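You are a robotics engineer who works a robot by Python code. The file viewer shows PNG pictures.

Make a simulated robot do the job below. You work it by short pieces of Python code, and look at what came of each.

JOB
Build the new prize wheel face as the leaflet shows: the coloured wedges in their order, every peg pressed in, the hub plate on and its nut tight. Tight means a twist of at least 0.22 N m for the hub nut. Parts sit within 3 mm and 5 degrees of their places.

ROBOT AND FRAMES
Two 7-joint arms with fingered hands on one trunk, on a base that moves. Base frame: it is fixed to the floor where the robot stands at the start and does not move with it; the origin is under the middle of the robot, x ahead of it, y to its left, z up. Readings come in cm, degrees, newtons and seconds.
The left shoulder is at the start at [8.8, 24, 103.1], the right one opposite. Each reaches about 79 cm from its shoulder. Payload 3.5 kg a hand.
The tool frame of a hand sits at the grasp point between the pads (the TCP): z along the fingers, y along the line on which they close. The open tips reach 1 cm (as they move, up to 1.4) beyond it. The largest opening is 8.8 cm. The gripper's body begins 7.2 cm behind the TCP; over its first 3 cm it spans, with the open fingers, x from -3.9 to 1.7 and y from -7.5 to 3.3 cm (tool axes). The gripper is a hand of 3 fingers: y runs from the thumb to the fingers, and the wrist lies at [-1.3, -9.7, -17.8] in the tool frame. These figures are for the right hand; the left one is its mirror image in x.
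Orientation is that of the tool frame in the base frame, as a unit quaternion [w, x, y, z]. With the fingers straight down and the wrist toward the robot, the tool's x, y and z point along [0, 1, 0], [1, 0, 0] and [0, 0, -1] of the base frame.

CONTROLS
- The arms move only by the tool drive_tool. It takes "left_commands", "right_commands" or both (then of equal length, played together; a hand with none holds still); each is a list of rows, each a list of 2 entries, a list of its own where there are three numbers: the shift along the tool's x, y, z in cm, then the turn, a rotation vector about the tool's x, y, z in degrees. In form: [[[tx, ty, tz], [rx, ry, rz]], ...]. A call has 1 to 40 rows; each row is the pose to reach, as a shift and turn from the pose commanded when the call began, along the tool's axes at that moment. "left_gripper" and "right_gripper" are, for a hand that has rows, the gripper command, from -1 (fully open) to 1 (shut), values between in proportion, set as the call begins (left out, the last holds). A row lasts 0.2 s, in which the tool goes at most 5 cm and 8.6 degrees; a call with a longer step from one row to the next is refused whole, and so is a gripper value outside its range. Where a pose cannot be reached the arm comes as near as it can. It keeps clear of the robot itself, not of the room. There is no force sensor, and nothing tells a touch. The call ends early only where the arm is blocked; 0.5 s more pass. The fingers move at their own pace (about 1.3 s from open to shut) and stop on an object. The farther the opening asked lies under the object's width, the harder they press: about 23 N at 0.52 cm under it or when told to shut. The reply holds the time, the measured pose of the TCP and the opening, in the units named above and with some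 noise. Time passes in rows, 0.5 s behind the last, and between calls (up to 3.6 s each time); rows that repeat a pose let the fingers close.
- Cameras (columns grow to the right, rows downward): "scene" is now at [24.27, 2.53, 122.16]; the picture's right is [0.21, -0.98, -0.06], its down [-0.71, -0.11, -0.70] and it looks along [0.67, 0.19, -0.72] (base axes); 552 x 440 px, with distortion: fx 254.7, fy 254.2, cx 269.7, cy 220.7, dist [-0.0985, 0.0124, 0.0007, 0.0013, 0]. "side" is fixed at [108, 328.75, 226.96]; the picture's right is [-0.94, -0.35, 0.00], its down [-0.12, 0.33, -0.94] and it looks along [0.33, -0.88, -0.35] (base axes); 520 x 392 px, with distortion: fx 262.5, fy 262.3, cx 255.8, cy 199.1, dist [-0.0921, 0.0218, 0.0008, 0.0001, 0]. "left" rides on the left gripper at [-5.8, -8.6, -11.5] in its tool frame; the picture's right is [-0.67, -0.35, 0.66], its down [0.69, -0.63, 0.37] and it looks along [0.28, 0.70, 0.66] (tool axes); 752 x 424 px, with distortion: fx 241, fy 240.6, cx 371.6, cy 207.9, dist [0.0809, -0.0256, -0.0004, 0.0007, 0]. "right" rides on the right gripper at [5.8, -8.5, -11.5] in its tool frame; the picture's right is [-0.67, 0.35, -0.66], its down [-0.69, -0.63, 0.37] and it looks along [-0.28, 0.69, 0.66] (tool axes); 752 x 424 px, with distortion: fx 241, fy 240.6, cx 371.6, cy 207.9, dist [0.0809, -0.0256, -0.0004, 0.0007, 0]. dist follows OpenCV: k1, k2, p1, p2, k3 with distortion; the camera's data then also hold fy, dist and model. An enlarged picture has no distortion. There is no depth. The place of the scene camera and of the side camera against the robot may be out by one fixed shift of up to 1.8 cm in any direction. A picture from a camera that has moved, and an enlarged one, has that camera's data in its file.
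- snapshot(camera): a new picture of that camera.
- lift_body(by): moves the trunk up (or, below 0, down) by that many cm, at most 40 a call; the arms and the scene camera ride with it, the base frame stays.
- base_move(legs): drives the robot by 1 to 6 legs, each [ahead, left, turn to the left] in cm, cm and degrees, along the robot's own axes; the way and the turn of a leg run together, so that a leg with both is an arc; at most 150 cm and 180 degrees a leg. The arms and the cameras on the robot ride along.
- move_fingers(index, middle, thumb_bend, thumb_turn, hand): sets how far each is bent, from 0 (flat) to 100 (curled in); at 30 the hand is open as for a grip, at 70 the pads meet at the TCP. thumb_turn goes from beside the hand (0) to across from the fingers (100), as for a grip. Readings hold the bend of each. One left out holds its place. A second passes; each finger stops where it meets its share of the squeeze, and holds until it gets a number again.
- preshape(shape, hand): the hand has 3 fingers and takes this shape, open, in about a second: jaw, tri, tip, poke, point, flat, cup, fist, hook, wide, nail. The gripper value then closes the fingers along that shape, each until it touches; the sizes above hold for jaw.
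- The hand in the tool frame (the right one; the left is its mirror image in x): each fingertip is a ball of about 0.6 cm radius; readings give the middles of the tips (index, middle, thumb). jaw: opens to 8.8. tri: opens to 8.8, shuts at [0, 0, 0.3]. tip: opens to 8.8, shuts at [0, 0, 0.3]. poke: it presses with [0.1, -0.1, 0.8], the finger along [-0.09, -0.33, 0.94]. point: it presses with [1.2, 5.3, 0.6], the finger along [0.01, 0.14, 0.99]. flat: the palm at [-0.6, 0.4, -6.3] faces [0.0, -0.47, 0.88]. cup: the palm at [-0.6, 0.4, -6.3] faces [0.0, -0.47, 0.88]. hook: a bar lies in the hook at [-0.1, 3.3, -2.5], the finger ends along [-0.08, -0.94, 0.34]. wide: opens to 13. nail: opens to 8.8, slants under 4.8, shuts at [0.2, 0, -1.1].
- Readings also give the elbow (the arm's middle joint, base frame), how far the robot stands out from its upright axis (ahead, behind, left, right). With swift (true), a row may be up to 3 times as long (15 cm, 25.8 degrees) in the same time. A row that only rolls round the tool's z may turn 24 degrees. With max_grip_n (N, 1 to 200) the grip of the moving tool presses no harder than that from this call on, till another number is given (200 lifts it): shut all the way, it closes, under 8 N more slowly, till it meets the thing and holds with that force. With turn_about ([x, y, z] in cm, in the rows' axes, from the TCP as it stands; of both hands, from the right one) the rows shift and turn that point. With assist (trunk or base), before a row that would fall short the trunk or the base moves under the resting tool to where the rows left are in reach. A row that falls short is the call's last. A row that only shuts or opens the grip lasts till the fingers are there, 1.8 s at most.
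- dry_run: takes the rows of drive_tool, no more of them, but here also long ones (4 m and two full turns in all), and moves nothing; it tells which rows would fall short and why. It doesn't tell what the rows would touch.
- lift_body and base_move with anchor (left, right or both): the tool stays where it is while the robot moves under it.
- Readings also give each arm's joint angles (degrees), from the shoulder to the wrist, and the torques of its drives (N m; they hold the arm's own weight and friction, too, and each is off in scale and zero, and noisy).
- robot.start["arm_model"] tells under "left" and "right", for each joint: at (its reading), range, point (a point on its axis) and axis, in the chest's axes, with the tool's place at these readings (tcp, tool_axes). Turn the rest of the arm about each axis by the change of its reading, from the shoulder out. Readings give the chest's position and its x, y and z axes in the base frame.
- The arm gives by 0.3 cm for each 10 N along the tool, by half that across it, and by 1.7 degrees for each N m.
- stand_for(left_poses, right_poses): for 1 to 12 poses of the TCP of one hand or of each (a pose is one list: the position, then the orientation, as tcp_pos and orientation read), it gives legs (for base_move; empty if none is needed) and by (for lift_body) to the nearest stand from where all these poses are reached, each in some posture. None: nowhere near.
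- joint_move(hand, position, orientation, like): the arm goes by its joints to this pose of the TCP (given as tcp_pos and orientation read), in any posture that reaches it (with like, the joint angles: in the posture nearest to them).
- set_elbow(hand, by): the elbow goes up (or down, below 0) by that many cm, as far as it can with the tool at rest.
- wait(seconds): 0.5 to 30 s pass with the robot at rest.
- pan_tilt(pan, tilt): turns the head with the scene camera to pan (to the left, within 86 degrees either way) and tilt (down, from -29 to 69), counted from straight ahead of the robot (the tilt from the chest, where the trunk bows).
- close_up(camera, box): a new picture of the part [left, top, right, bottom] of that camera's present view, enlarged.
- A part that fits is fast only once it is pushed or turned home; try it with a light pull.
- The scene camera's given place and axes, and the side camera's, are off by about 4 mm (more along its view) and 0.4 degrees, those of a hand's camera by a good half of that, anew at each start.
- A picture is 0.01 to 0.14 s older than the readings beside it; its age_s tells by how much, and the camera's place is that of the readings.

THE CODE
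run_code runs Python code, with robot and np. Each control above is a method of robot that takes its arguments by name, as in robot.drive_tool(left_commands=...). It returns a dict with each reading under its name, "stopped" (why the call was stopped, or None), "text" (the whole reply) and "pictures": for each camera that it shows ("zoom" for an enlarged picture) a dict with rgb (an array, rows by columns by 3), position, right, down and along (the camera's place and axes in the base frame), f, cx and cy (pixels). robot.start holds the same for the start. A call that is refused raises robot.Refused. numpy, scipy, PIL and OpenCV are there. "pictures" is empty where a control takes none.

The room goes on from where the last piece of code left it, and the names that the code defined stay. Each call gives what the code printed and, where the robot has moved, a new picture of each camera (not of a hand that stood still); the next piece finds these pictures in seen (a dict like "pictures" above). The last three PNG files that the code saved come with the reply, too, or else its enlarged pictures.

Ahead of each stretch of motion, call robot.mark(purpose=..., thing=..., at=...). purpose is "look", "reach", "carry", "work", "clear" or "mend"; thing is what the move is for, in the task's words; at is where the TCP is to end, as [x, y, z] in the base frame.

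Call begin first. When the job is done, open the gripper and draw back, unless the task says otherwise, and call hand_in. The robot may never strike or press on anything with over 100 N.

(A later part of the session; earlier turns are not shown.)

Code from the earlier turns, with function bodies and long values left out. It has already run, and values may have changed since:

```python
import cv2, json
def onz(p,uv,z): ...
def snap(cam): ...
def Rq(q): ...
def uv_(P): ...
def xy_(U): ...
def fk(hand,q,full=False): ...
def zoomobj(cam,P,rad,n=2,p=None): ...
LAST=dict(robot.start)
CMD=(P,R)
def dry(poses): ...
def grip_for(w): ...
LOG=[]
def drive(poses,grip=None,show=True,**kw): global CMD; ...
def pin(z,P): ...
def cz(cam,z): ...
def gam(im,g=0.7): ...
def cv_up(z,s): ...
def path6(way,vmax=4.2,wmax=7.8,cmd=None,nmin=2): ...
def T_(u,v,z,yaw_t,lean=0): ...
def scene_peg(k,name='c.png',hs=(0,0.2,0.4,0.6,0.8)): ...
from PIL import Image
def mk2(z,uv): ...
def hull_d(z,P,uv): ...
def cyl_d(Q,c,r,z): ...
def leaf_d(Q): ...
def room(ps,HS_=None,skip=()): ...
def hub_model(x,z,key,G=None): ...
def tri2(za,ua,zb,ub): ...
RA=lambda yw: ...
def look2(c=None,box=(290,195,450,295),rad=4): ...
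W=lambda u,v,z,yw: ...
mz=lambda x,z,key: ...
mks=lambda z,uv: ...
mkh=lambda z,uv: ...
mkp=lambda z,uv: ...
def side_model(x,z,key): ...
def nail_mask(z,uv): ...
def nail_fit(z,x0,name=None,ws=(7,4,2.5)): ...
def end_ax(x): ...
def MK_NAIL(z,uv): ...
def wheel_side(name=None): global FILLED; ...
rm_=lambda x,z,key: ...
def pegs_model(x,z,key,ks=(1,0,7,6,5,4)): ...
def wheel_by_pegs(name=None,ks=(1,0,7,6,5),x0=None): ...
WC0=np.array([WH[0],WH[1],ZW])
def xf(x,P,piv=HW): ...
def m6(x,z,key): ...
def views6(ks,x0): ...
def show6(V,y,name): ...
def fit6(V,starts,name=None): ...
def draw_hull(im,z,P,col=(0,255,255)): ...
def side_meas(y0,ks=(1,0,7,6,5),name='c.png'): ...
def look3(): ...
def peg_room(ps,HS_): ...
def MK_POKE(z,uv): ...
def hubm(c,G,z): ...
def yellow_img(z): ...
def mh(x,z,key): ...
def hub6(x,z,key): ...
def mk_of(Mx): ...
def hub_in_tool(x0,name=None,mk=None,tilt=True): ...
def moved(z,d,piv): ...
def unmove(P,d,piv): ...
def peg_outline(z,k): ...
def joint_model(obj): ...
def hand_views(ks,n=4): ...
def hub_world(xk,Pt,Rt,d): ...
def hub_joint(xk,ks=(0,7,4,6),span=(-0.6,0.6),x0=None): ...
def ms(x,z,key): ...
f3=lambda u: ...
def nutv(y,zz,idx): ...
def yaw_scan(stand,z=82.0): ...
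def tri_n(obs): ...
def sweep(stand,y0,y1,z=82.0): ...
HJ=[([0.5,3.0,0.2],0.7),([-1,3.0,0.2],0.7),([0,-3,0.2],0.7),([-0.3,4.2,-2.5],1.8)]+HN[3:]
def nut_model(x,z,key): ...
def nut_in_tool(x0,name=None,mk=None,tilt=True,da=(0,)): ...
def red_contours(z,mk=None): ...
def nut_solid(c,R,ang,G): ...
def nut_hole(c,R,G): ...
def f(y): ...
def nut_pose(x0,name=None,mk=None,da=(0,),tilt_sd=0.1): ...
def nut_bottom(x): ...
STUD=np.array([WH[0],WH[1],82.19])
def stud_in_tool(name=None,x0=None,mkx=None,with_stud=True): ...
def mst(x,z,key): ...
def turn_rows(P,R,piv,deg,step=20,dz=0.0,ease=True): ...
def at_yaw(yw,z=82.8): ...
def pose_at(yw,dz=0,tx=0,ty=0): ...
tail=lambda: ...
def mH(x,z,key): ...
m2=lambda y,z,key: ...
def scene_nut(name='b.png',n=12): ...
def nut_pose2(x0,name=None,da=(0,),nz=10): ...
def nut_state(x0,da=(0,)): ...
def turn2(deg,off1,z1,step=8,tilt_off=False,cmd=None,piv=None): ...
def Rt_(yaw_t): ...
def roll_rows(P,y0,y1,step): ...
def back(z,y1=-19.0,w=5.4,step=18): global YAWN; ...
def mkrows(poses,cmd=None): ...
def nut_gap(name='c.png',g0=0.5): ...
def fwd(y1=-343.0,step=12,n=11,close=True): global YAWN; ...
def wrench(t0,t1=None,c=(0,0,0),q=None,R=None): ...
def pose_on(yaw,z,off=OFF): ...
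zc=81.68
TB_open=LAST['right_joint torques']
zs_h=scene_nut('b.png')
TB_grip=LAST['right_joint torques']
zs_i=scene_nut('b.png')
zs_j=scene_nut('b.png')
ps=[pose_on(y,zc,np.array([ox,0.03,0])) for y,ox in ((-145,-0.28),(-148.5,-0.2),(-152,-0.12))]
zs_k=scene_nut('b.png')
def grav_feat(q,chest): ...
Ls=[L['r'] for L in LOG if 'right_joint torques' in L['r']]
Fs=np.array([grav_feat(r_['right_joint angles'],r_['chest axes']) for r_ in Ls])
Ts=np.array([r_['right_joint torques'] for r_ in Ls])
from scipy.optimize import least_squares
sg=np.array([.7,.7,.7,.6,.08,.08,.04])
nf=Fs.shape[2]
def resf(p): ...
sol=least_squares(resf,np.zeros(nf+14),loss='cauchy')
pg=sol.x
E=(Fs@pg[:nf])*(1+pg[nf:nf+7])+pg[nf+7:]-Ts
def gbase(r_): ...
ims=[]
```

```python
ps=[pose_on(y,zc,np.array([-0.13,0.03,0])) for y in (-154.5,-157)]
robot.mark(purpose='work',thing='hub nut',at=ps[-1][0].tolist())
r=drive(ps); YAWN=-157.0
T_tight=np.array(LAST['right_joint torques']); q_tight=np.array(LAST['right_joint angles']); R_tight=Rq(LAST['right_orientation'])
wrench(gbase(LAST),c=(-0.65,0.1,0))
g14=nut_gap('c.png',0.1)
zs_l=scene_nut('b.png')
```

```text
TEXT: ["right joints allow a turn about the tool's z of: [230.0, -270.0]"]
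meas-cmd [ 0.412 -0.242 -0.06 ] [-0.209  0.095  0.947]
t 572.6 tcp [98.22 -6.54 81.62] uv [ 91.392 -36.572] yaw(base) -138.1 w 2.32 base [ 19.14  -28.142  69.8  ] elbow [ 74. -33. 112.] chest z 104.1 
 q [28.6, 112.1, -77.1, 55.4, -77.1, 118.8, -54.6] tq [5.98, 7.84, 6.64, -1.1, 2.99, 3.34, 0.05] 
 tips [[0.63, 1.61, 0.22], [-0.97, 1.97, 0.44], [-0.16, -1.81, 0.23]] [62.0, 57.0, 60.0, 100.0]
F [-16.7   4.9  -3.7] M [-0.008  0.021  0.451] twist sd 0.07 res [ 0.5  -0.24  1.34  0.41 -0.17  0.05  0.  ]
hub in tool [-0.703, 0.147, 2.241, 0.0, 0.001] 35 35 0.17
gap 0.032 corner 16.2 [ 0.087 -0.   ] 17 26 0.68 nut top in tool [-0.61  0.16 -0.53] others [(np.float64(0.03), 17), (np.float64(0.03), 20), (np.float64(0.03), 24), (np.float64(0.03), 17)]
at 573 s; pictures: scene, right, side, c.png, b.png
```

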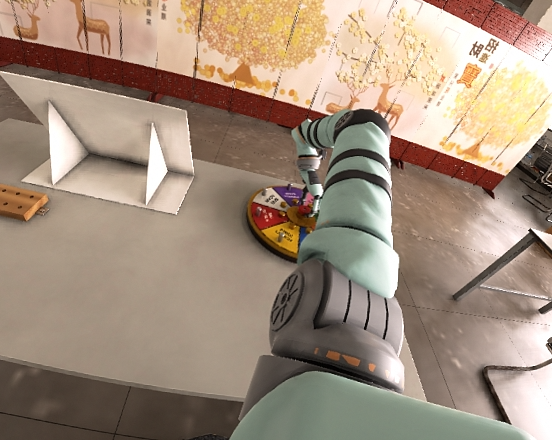

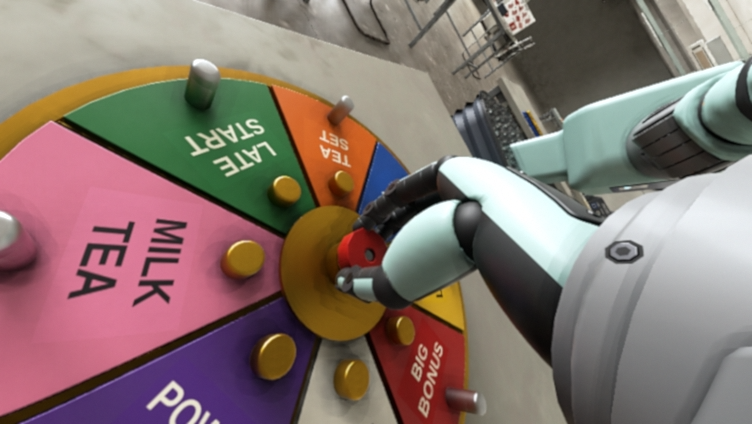

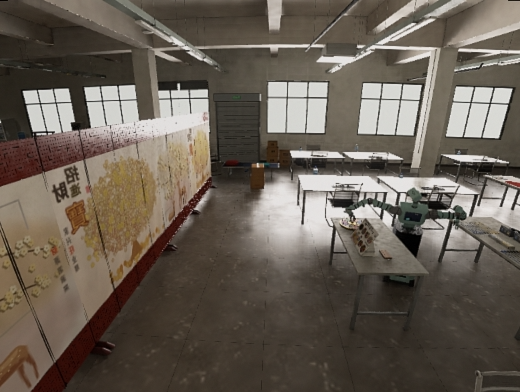

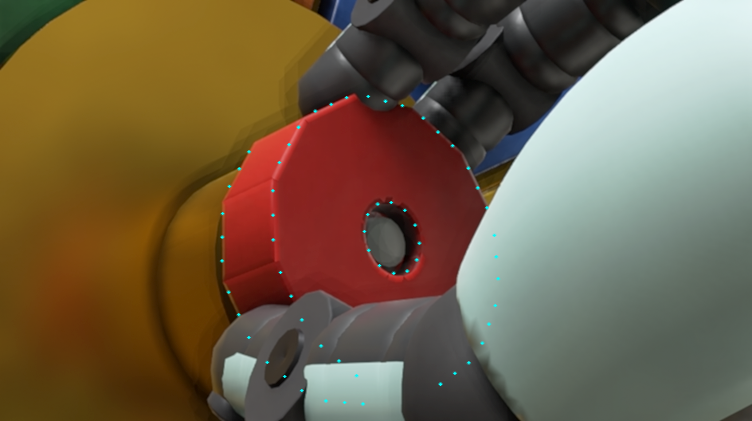

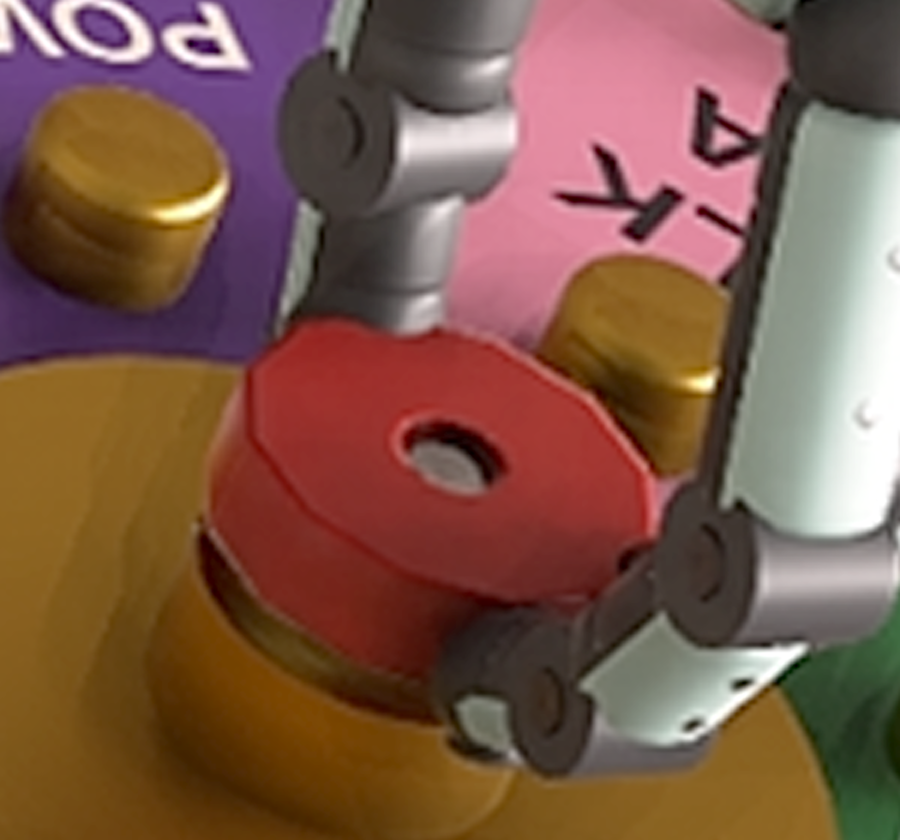

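```python
ps_=snap('scene')
for px in [(530,232),(552,240),(425,395),(400,330)]:
    print(px,uv_(onz(ps_,px,76.4)).round(1) if True else '')
print('cam',uv_(np.array(ps_['position'])))
P,R=CMD
for tgt,yw in [((76,-58,97),-110),((72,-62,98),-100),((70,-55,98),-90)]:
    way=[(P+[0,0,4.5],R),(P+[0,0,9],Rt_(-152)),T_(tgt[0],tgt[1],tgt[2],yw,0)]
    ps=path6(way); print(tgt,len(ps),dry(ps)); print(room(ps,HJ,skip=('hub',)))
Image.fromarray(np.zeros((8,8,3),np.uint8)).save('a.png')
```

```text
(530, 232) [ 123.8 -172.3   76.4]
(552, 240) [ 122.3 -190.2   76.4]
(425, 395) [ 46.3 -60.2  76.4]
(400, 330) [ 60.  -59.4  76.4]
cam [ 34.244 -15.637 123.26 ]
(76, -58, 97) 11 right hand would fall short: row 7, 8, 9, 10, 11 (row 7: joint 2 at its end (1 is at the shoulder); short by 0.6 cm and 1.0 degrees; another posture of the arm reaches the last pose; with assist the robot looks for a place from which the rows are in reach)
{'table': (6.5, [0.5, 3.0, 0.2], 0), 'leaf': (25.9, [-1.3, -9.7, -17.8], 0), 'wheel': (3.6, [0.5, 3.0, 0.2], 0), 'knobs': (2.5, [0.5, 3.0, 0.2], 0), 'stud': (2.3, [0, -3, 0.2], 0), 'pegs': (8.0, [-0.3, 4.2, -2.5], 0)}
(72, -62, 98) 12 right hand would fall short: row 7, 8, 9, 10, 11, 12 (row 7: joint 2 at its end (1 is at the shoulder); short by 2.4 cm and 3.0 degrees; another posture of the arm reaches the last pose; with assist the robot looks for a place from which the rows are in reach)
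{'table': (6.6, [0.5, 3.0, 0.2], 0), 'leaf': (26.0, [-1.3, -9.7, -17.8], 0), 'wheel': (3.7, [0.5, 3.0, 0.2], 0), 'knobs': (2.6, [0.5, 3.0, 0.2], 0), 'stud': (2.3, [0.5, 3.0, 0.2], 0), 'pegs': (8.0, [-0.3, 4.2, -2.5], 0)}
(70, -55, 98) 12 right hand would fall short: row 7, 8, 9, 10, 11, 12 (row 7: joint 2 at its end (1 is at the shoulder); short by 1.1 cm and 2.0 degrees; another posture of the arm reaches the last pose; with assist the robot looks for a place from which the rows are in reach)
{'table': (6.6, [0, -3, 0.2], 0), 'leaf': (25.9, [-1.3, -9.7, -17.8], 3), 'wheel': (3.7, [0, -3, 0.2], 0), 'knobs': (2.6, [0, -3, 0.2], 0), 'stud': (2.3, [0.5, 3.0, 0.2], 0), 'pegs': (8.0, [-0.3, 4.2, -2.5], 0)}
at 573 s; pictures: scene, side, a.png
```

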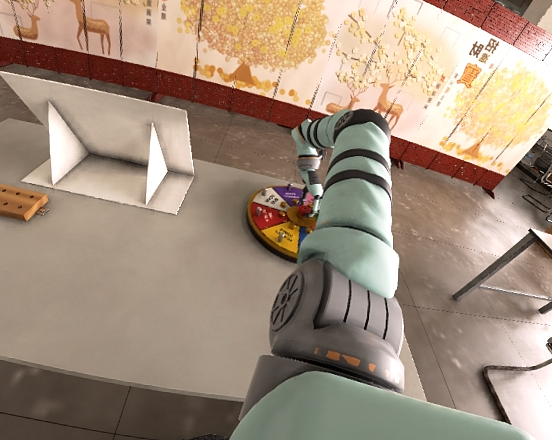

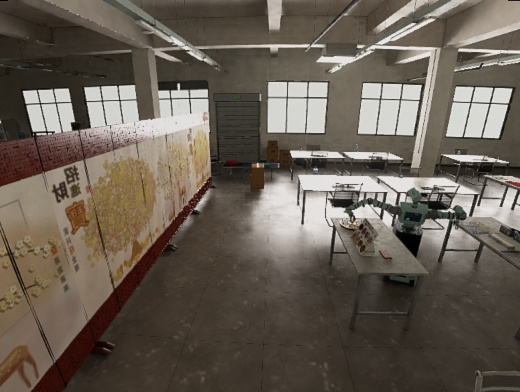

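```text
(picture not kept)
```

```python
robot.mark(purpose='clear',thing='hub nut',at=CMD[0].tolist())
r=drive([CMD],grip=grip_for(5.4))
print('against the same pose unloaded:'); wrench(LAST['right_joint torques'],T_tight,c=(-0.65,0.1,0),q=q_tight,R=R_tight)
g15=nut_gap('c.png',0.05)
zs_m=scene_nut('b.png')
P,R=CMD
for tgt,yw in [((82,-62,90),-157),((84,-64,91),-140),((80,-64,90),-175),((86,-62,92),-120),((78,-66,90),-157)]:
    way=[(P+[0,0,4],R),(P+[0,0,6.5]+np.r_[xy_([0,-3])[:2],0],R),T_(tgt[0],tgt[1],tgt[2],yw,0)]
    ps=path6(way); print(tgt,len(ps),dry(ps)[:150]); print(room(ps,HJ,skip=('hub',)))
```

```text
TEXT: ["right joints allow a turn about the tool's z of: [230.0, -270.0]"]
meas-cmd [0.062 0.018 0.11 ] [0.038 0.36  0.074]
t 574.1 tcp [97.87 -6.28 81.79] uv [ 91.139 -36.216] yaw(base) -138.9 w 5.48 base [ 19.134 -28.129  69.8  ] elbow [ 74. -33. 112.] chest z 104.09 
 q [28.7, 112.0, -77.1, 55.3, -76.4, 119.1, -54.2] tq [1.63, 10.26, 1.74, -5.16, -0.07, 0.22, 0.13] 
 tips [[0.44, 3.35, 0.32], [-0.85, 3.28, 0.32], [0.04, -3.35, 0.33]] [45.0, 45.0, 45.0, 100.0]
against the same pose unloaded:
F [-16.8   4.5  -3.2] M [-0.008  0.021  0.442] twist sd 0.07 res [ 0.65 -0.16  1.14  0.55 -0.17  0.04  0.  ]
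hub in tool [-0.107, 0.149, 2.271, 0.0, -0.001] 36 36 0.16
gap 0.035 corner 18.0 [ 0.081 -0.001] 22 32 0.77 nut top in tool [-0.04  0.16 -0.5 ] others [(np.float64(0.04), 29), (np.float64(0.02), 19), (np.float64(0.03), 18), (np.float64(0.03), 18)]
(82, -62, 90) 9 every row is in reach
{'table': (6.6, [0.5, 3.0, 0.2], 0), 'leaf': (26.0, [-1.3, -9.7, -17.8], 0), 'wheel': (3.7, [0.5, 3.0, 0.2], 0), 'knobs': (2.6, [0.5, 3.0, 0.2], 0), 'stud': (2.3, [0.5, 3.0, 0.2], 0), 'pegs': (6.7, [0.5, 3.0, 0.2], 3)}
(84, -64, 91) 10 every row is in reach
{'table': (6.4, [0.5, 3.0, 0.2], 0), 'leaf': (25.9, [-1.3, -9.7, -17.8], 0), 'wheel': (3.5, [0.5, 3.0, 0.2], 0), 'knobs': (2.4, [0.5, 3.0, 0.2], 0), 'stud': (2.2, [0.5, 3.0, 0.2], 0), 'pegs': (7.3, [0.5, 3.0, 0.2], 3)}
(80, -64, 90) 10 every row is in reach
{'table': (6.5, [0.5, 3.0, 0.2], 0), 'leaf': (25.9, [-1.3, -9.7, -17.8], 0), 'wheel': (3.6, [0.5, 3.0, 0.2], 0), 'knobs': (2.5, [0.5, 3.0, 0.2], 0), 'stud': (2.3, [0, -3, 0.2], 0), 'pegs': (6.7, [0.5, 3.0, 0.2], 3)}
(86, -62, 92) 10 every row is in reach
{'table': (6.4, [0.5, 3.0, 0.2], 0), 'leaf': (25.9, [-1.3, -9.7, -17.8], 0), 'wheel': (3.5, [0.5, 3.0, 0.2], 0), 'knobs': (2.4, [0.5, 3.0, 0.2], 0), 'stud': (2.2, [0.5, 3.0, 0.2], 0), 'pegs': (7.8, [0.5, 3.0, 0.2], 3)}
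(78, -66, 90) 11 every row is in reach
{'table': (6.5, [0, -3, 0.2], 0), 'leaf': (25.9, [-1.3, -9.7, -17.8], 0), 'wheel': (3.6, [0, -3, 0.2], 0), 'knobs': (2.5, [0, -3, 0.2], 0), 'stud': (2.3, [0, -3, 0.2], 0), 'pegs': (6.6, [-1, 3.0, 0.2], 4)}
at 574 s; pictures: scene, right, side, c.png, b.png
```

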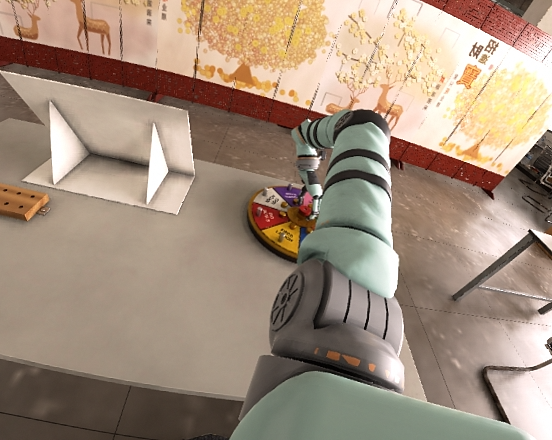

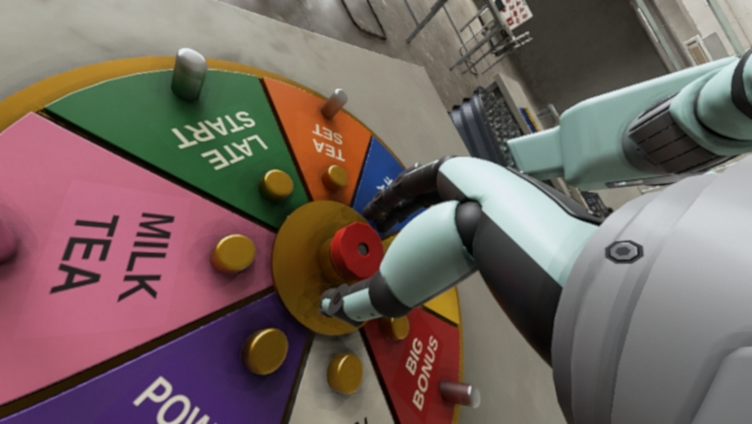

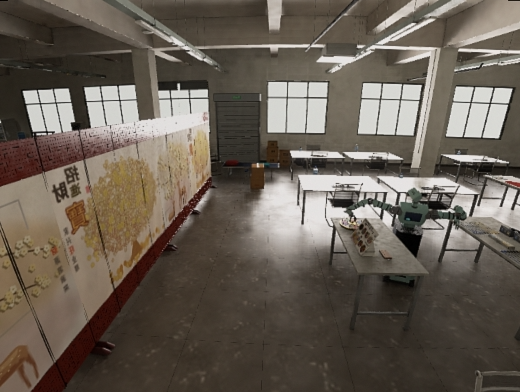

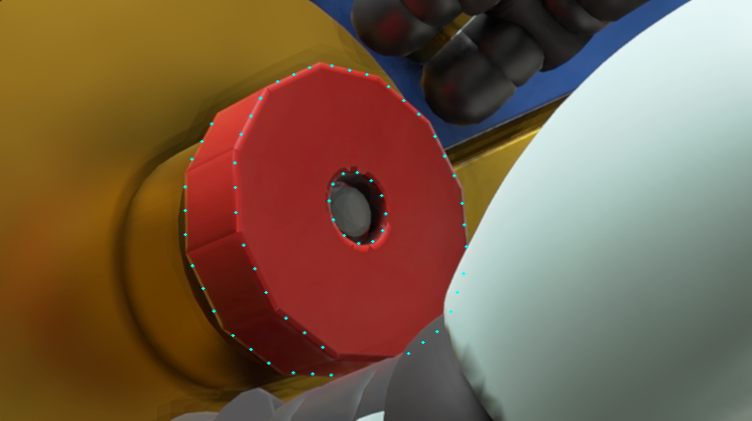

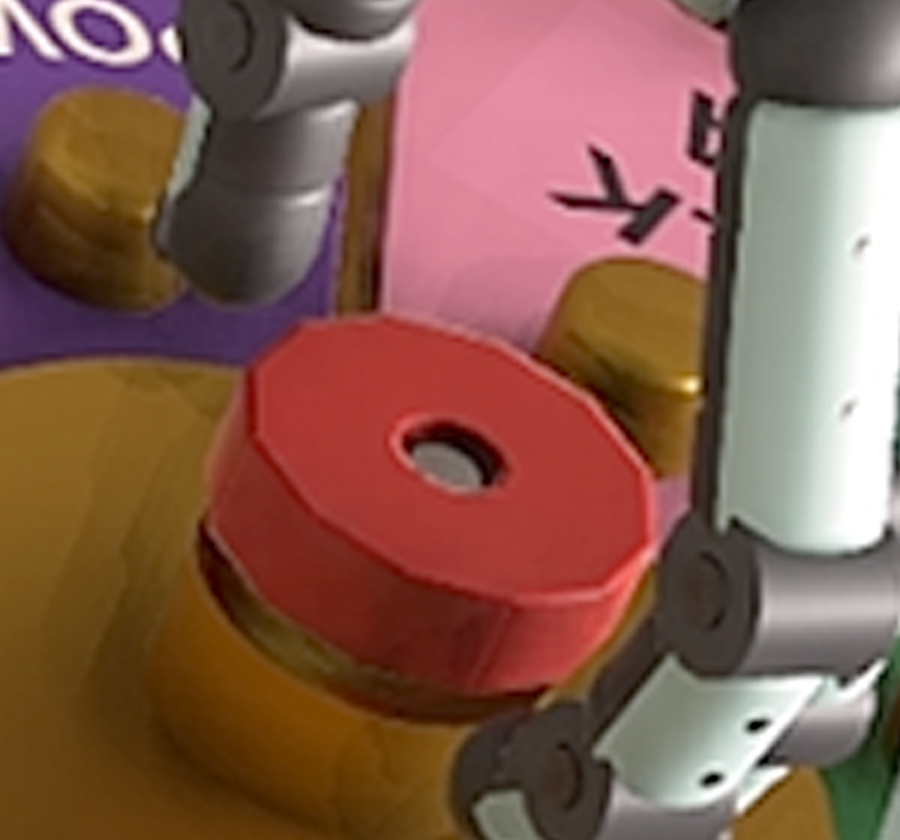

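```python
P,R=CMD
way=[(P+[0,0,4],R),(P+[0,0,6.5]+np.r_[xy_([0,-3])[:2],0],R),T_(82,-67,91,-145,0)]
ps=path6(way); t=dry(ps); print(len(ps),t); assert 'every' in t
robot.mark(purpose='clear',thing='hub nut',at=ps[-1][0].tolist())
r=drive(ps)
z=cz('scene',zoomobj('scene',WC0,19,6)); Image.fromarray(cv2.resize(gam(z['rgb'],0.8),None,fx=2,fy=2,interpolation=cv2.INTER_CUBIC)).save('a.png')
zs_n=scene_nut('b.png')
```

```text
10 every row is in reach
TEXT: ["right joints allow a turn about the tool's z of: [10.0, -80.0]"]
meas-cmd [0.019 0.011 0.13 ] [ 0.072 -0.145 -0.196]
t 576.6 tcp [ 98.71 -38.37  91.13] uv [ 82.022 -66.995] yaw(base) -127.2 w 5.44 base [ 19.14  -28.142  69.8  ] elbow [ 72. -37. 111.] chest z 104.06 
 q [9.6, 108.2, -148.0, 49.9, -6.7, 99.0, -120.0] tq [-4.75, 10.34, -5.62, -2.92, -0.23, -0.3, 0.11] 
 tips [[0.44, 3.35, 0.32], [-0.85, 3.28, 0.32], [0.04, -3.35, 0.33]] [46.0, 45.0, 45.0, 99.0]
at 577 s; pictures: scene, right, side, a.png, b.png
```

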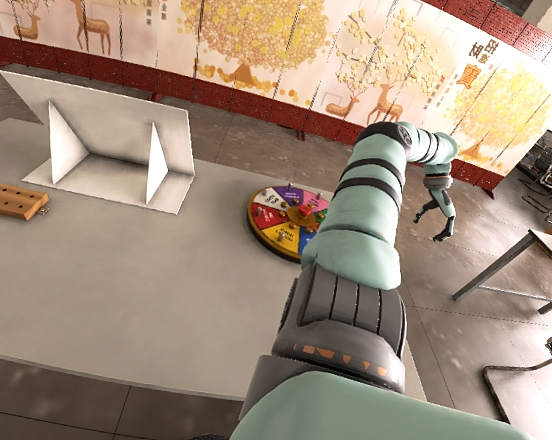

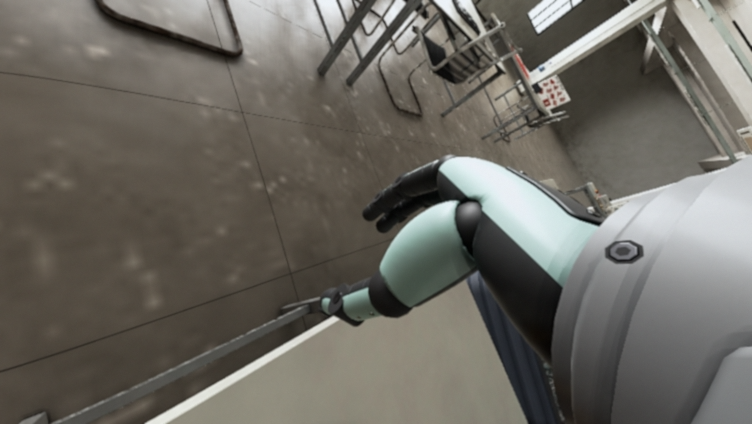

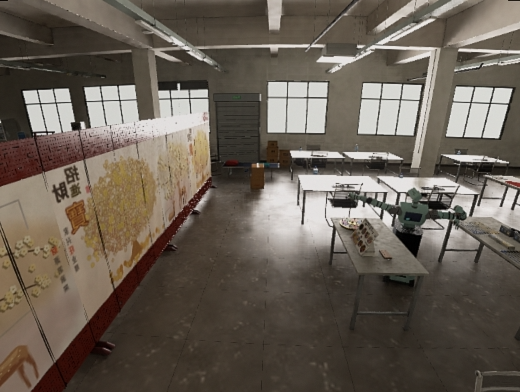

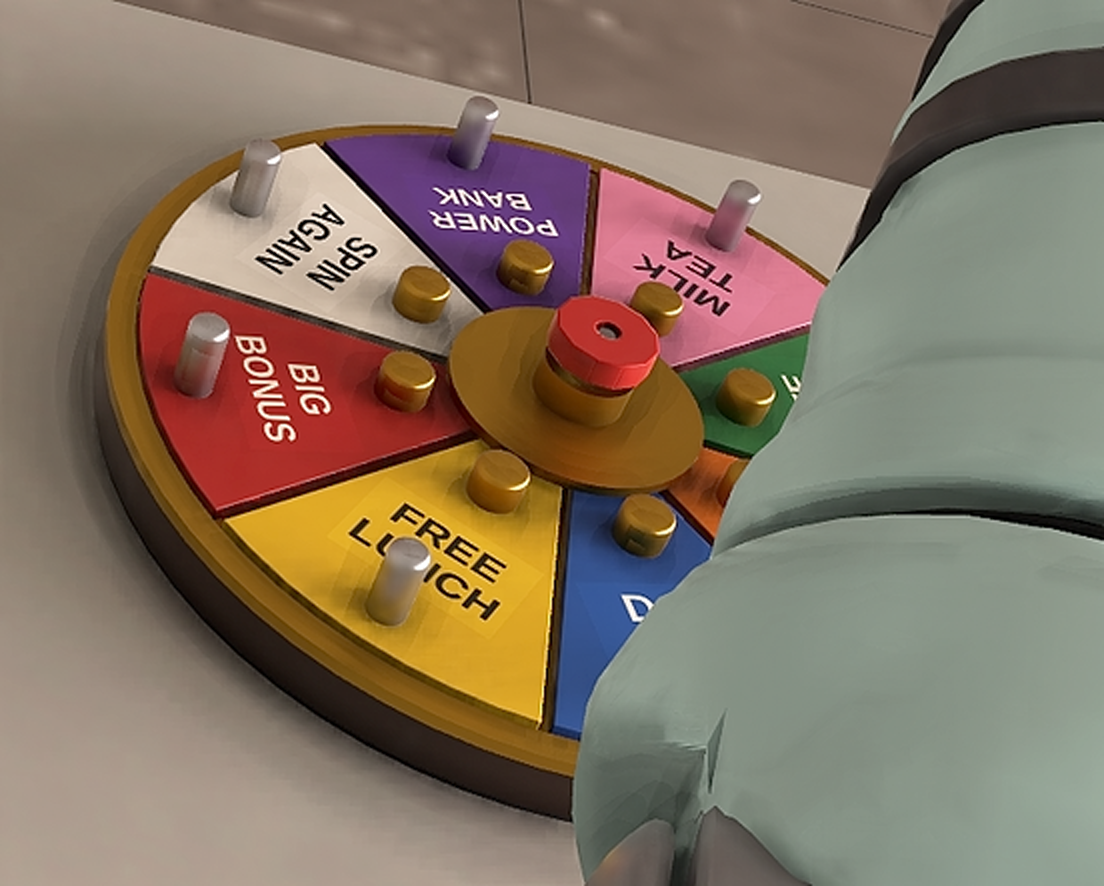

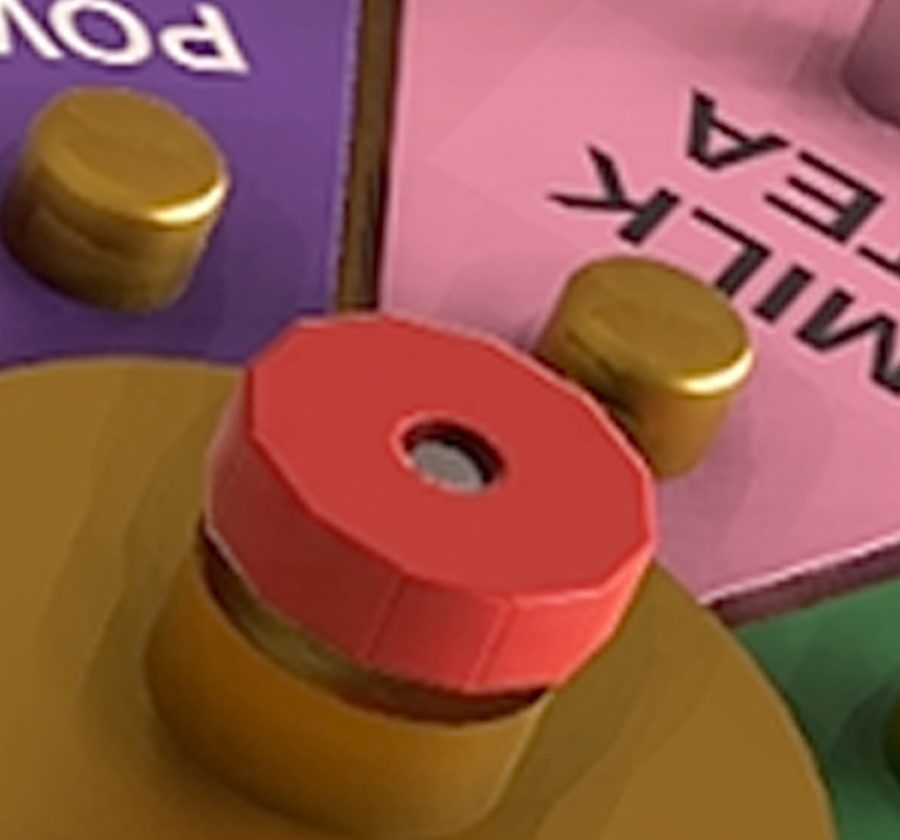

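```python
def side_zoom(c,rad,n=14):
    z=cz('side',zoomobj('side',np.array(c),rad,n)); return cv2.resize(gam(z['rgb'],0.8),None,fx=2,fy=2,interpolation=cv2.INTER_CUBIC)
Image.fromarray(side_zoom(WC0,20)).save('a.png')
Image.fromarray(side_zoom(np.r_[xy_([96,19])[:2],90],26)).save('b.png')
for k in range(8):
    try: print(k,scene_peg(k))
    except Exception as e: print(k,'n/a',e)
```

```text
Traceback (most recent call last):
  File "code347", line 3, in <module>
    Image.fromarray(side_zoom(WC0,20)).save('a.png')
                    ~~~~~~~~~^^^^^^^^
  File "code347", line 2, in side_zoom
    z=cz('side',zoomobj('side',np.array(c),rad,n)); return cv2.resize(gam(z['rgb'],0.8),None,fx=2,fy=2,interpolation=cv2.INTER_CUBIC)
  File "code22", line 5, in cz
    def cz(cam,z): return corr(z,CAL[cam])
                                 ~~~^^^^^
KeyError: 'side'
at 577 s; pictures: 6629_zoom.png, 6630_zoom.png, 6631_zoom.png
```

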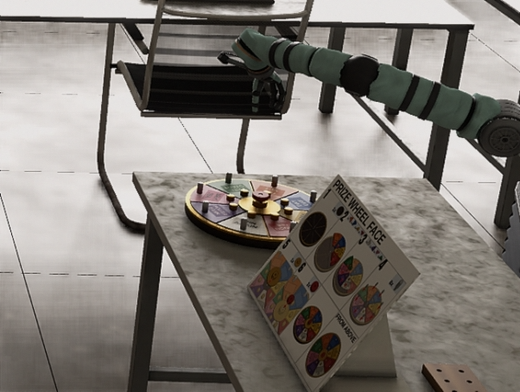

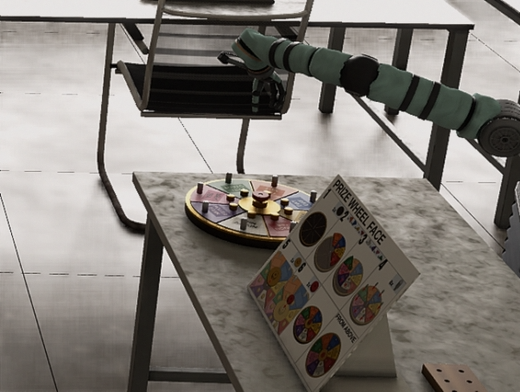

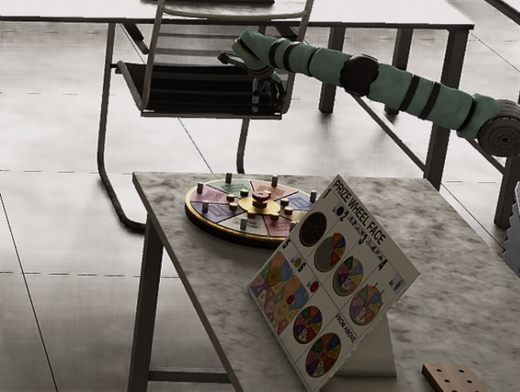

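```python
z=zoomobj('side',WC0,20,16); im=gam(z['rgb'],0.7)
Image.fromarray(cv2.resize(im[150:265,170:345],None,fx=6,fy=6,interpolation=cv2.INTER_CUBIC)).save('a.png')
Image.fromarray(cv2.resize(im[170:392,235:430],None,fx=4.5,fy=4.5,interpolation=cv2.INTER_CUBIC)).save('b.png')
```

```text
at 577 s; pictures: a.png, b.png
```

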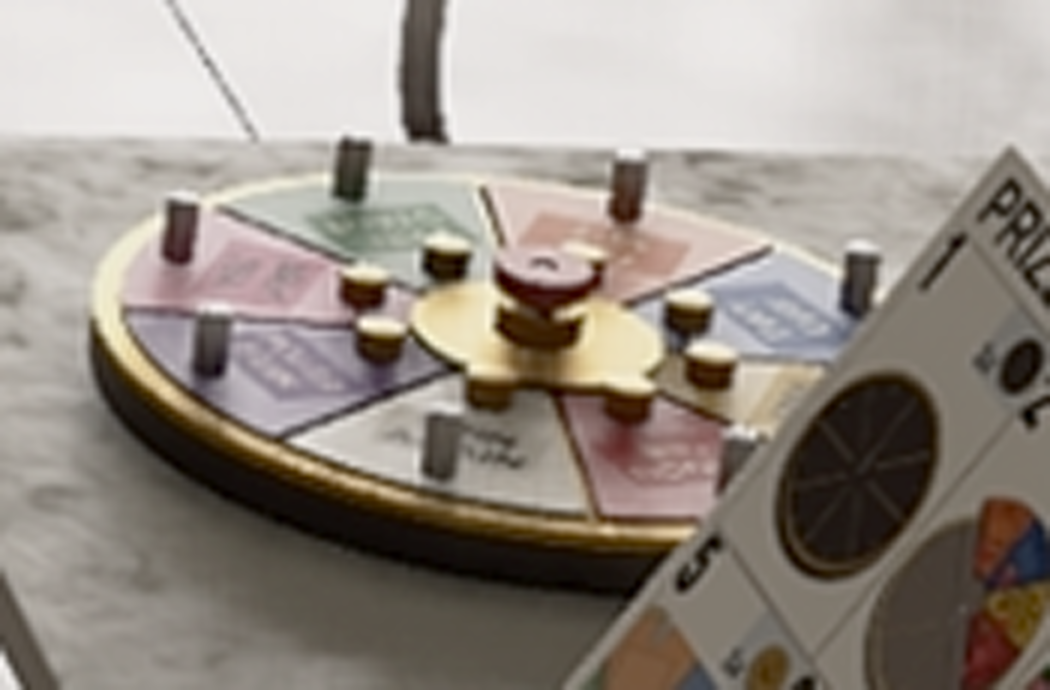

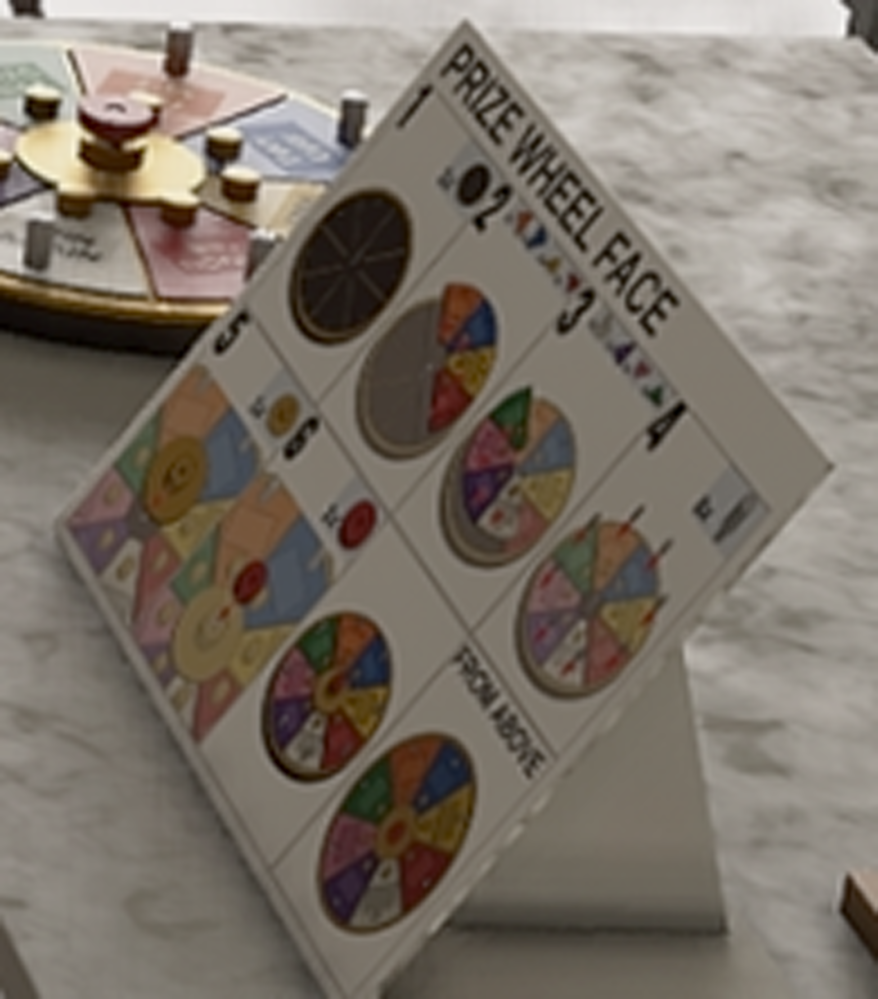

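Request:
hand_in()

```text
Handed in.
```

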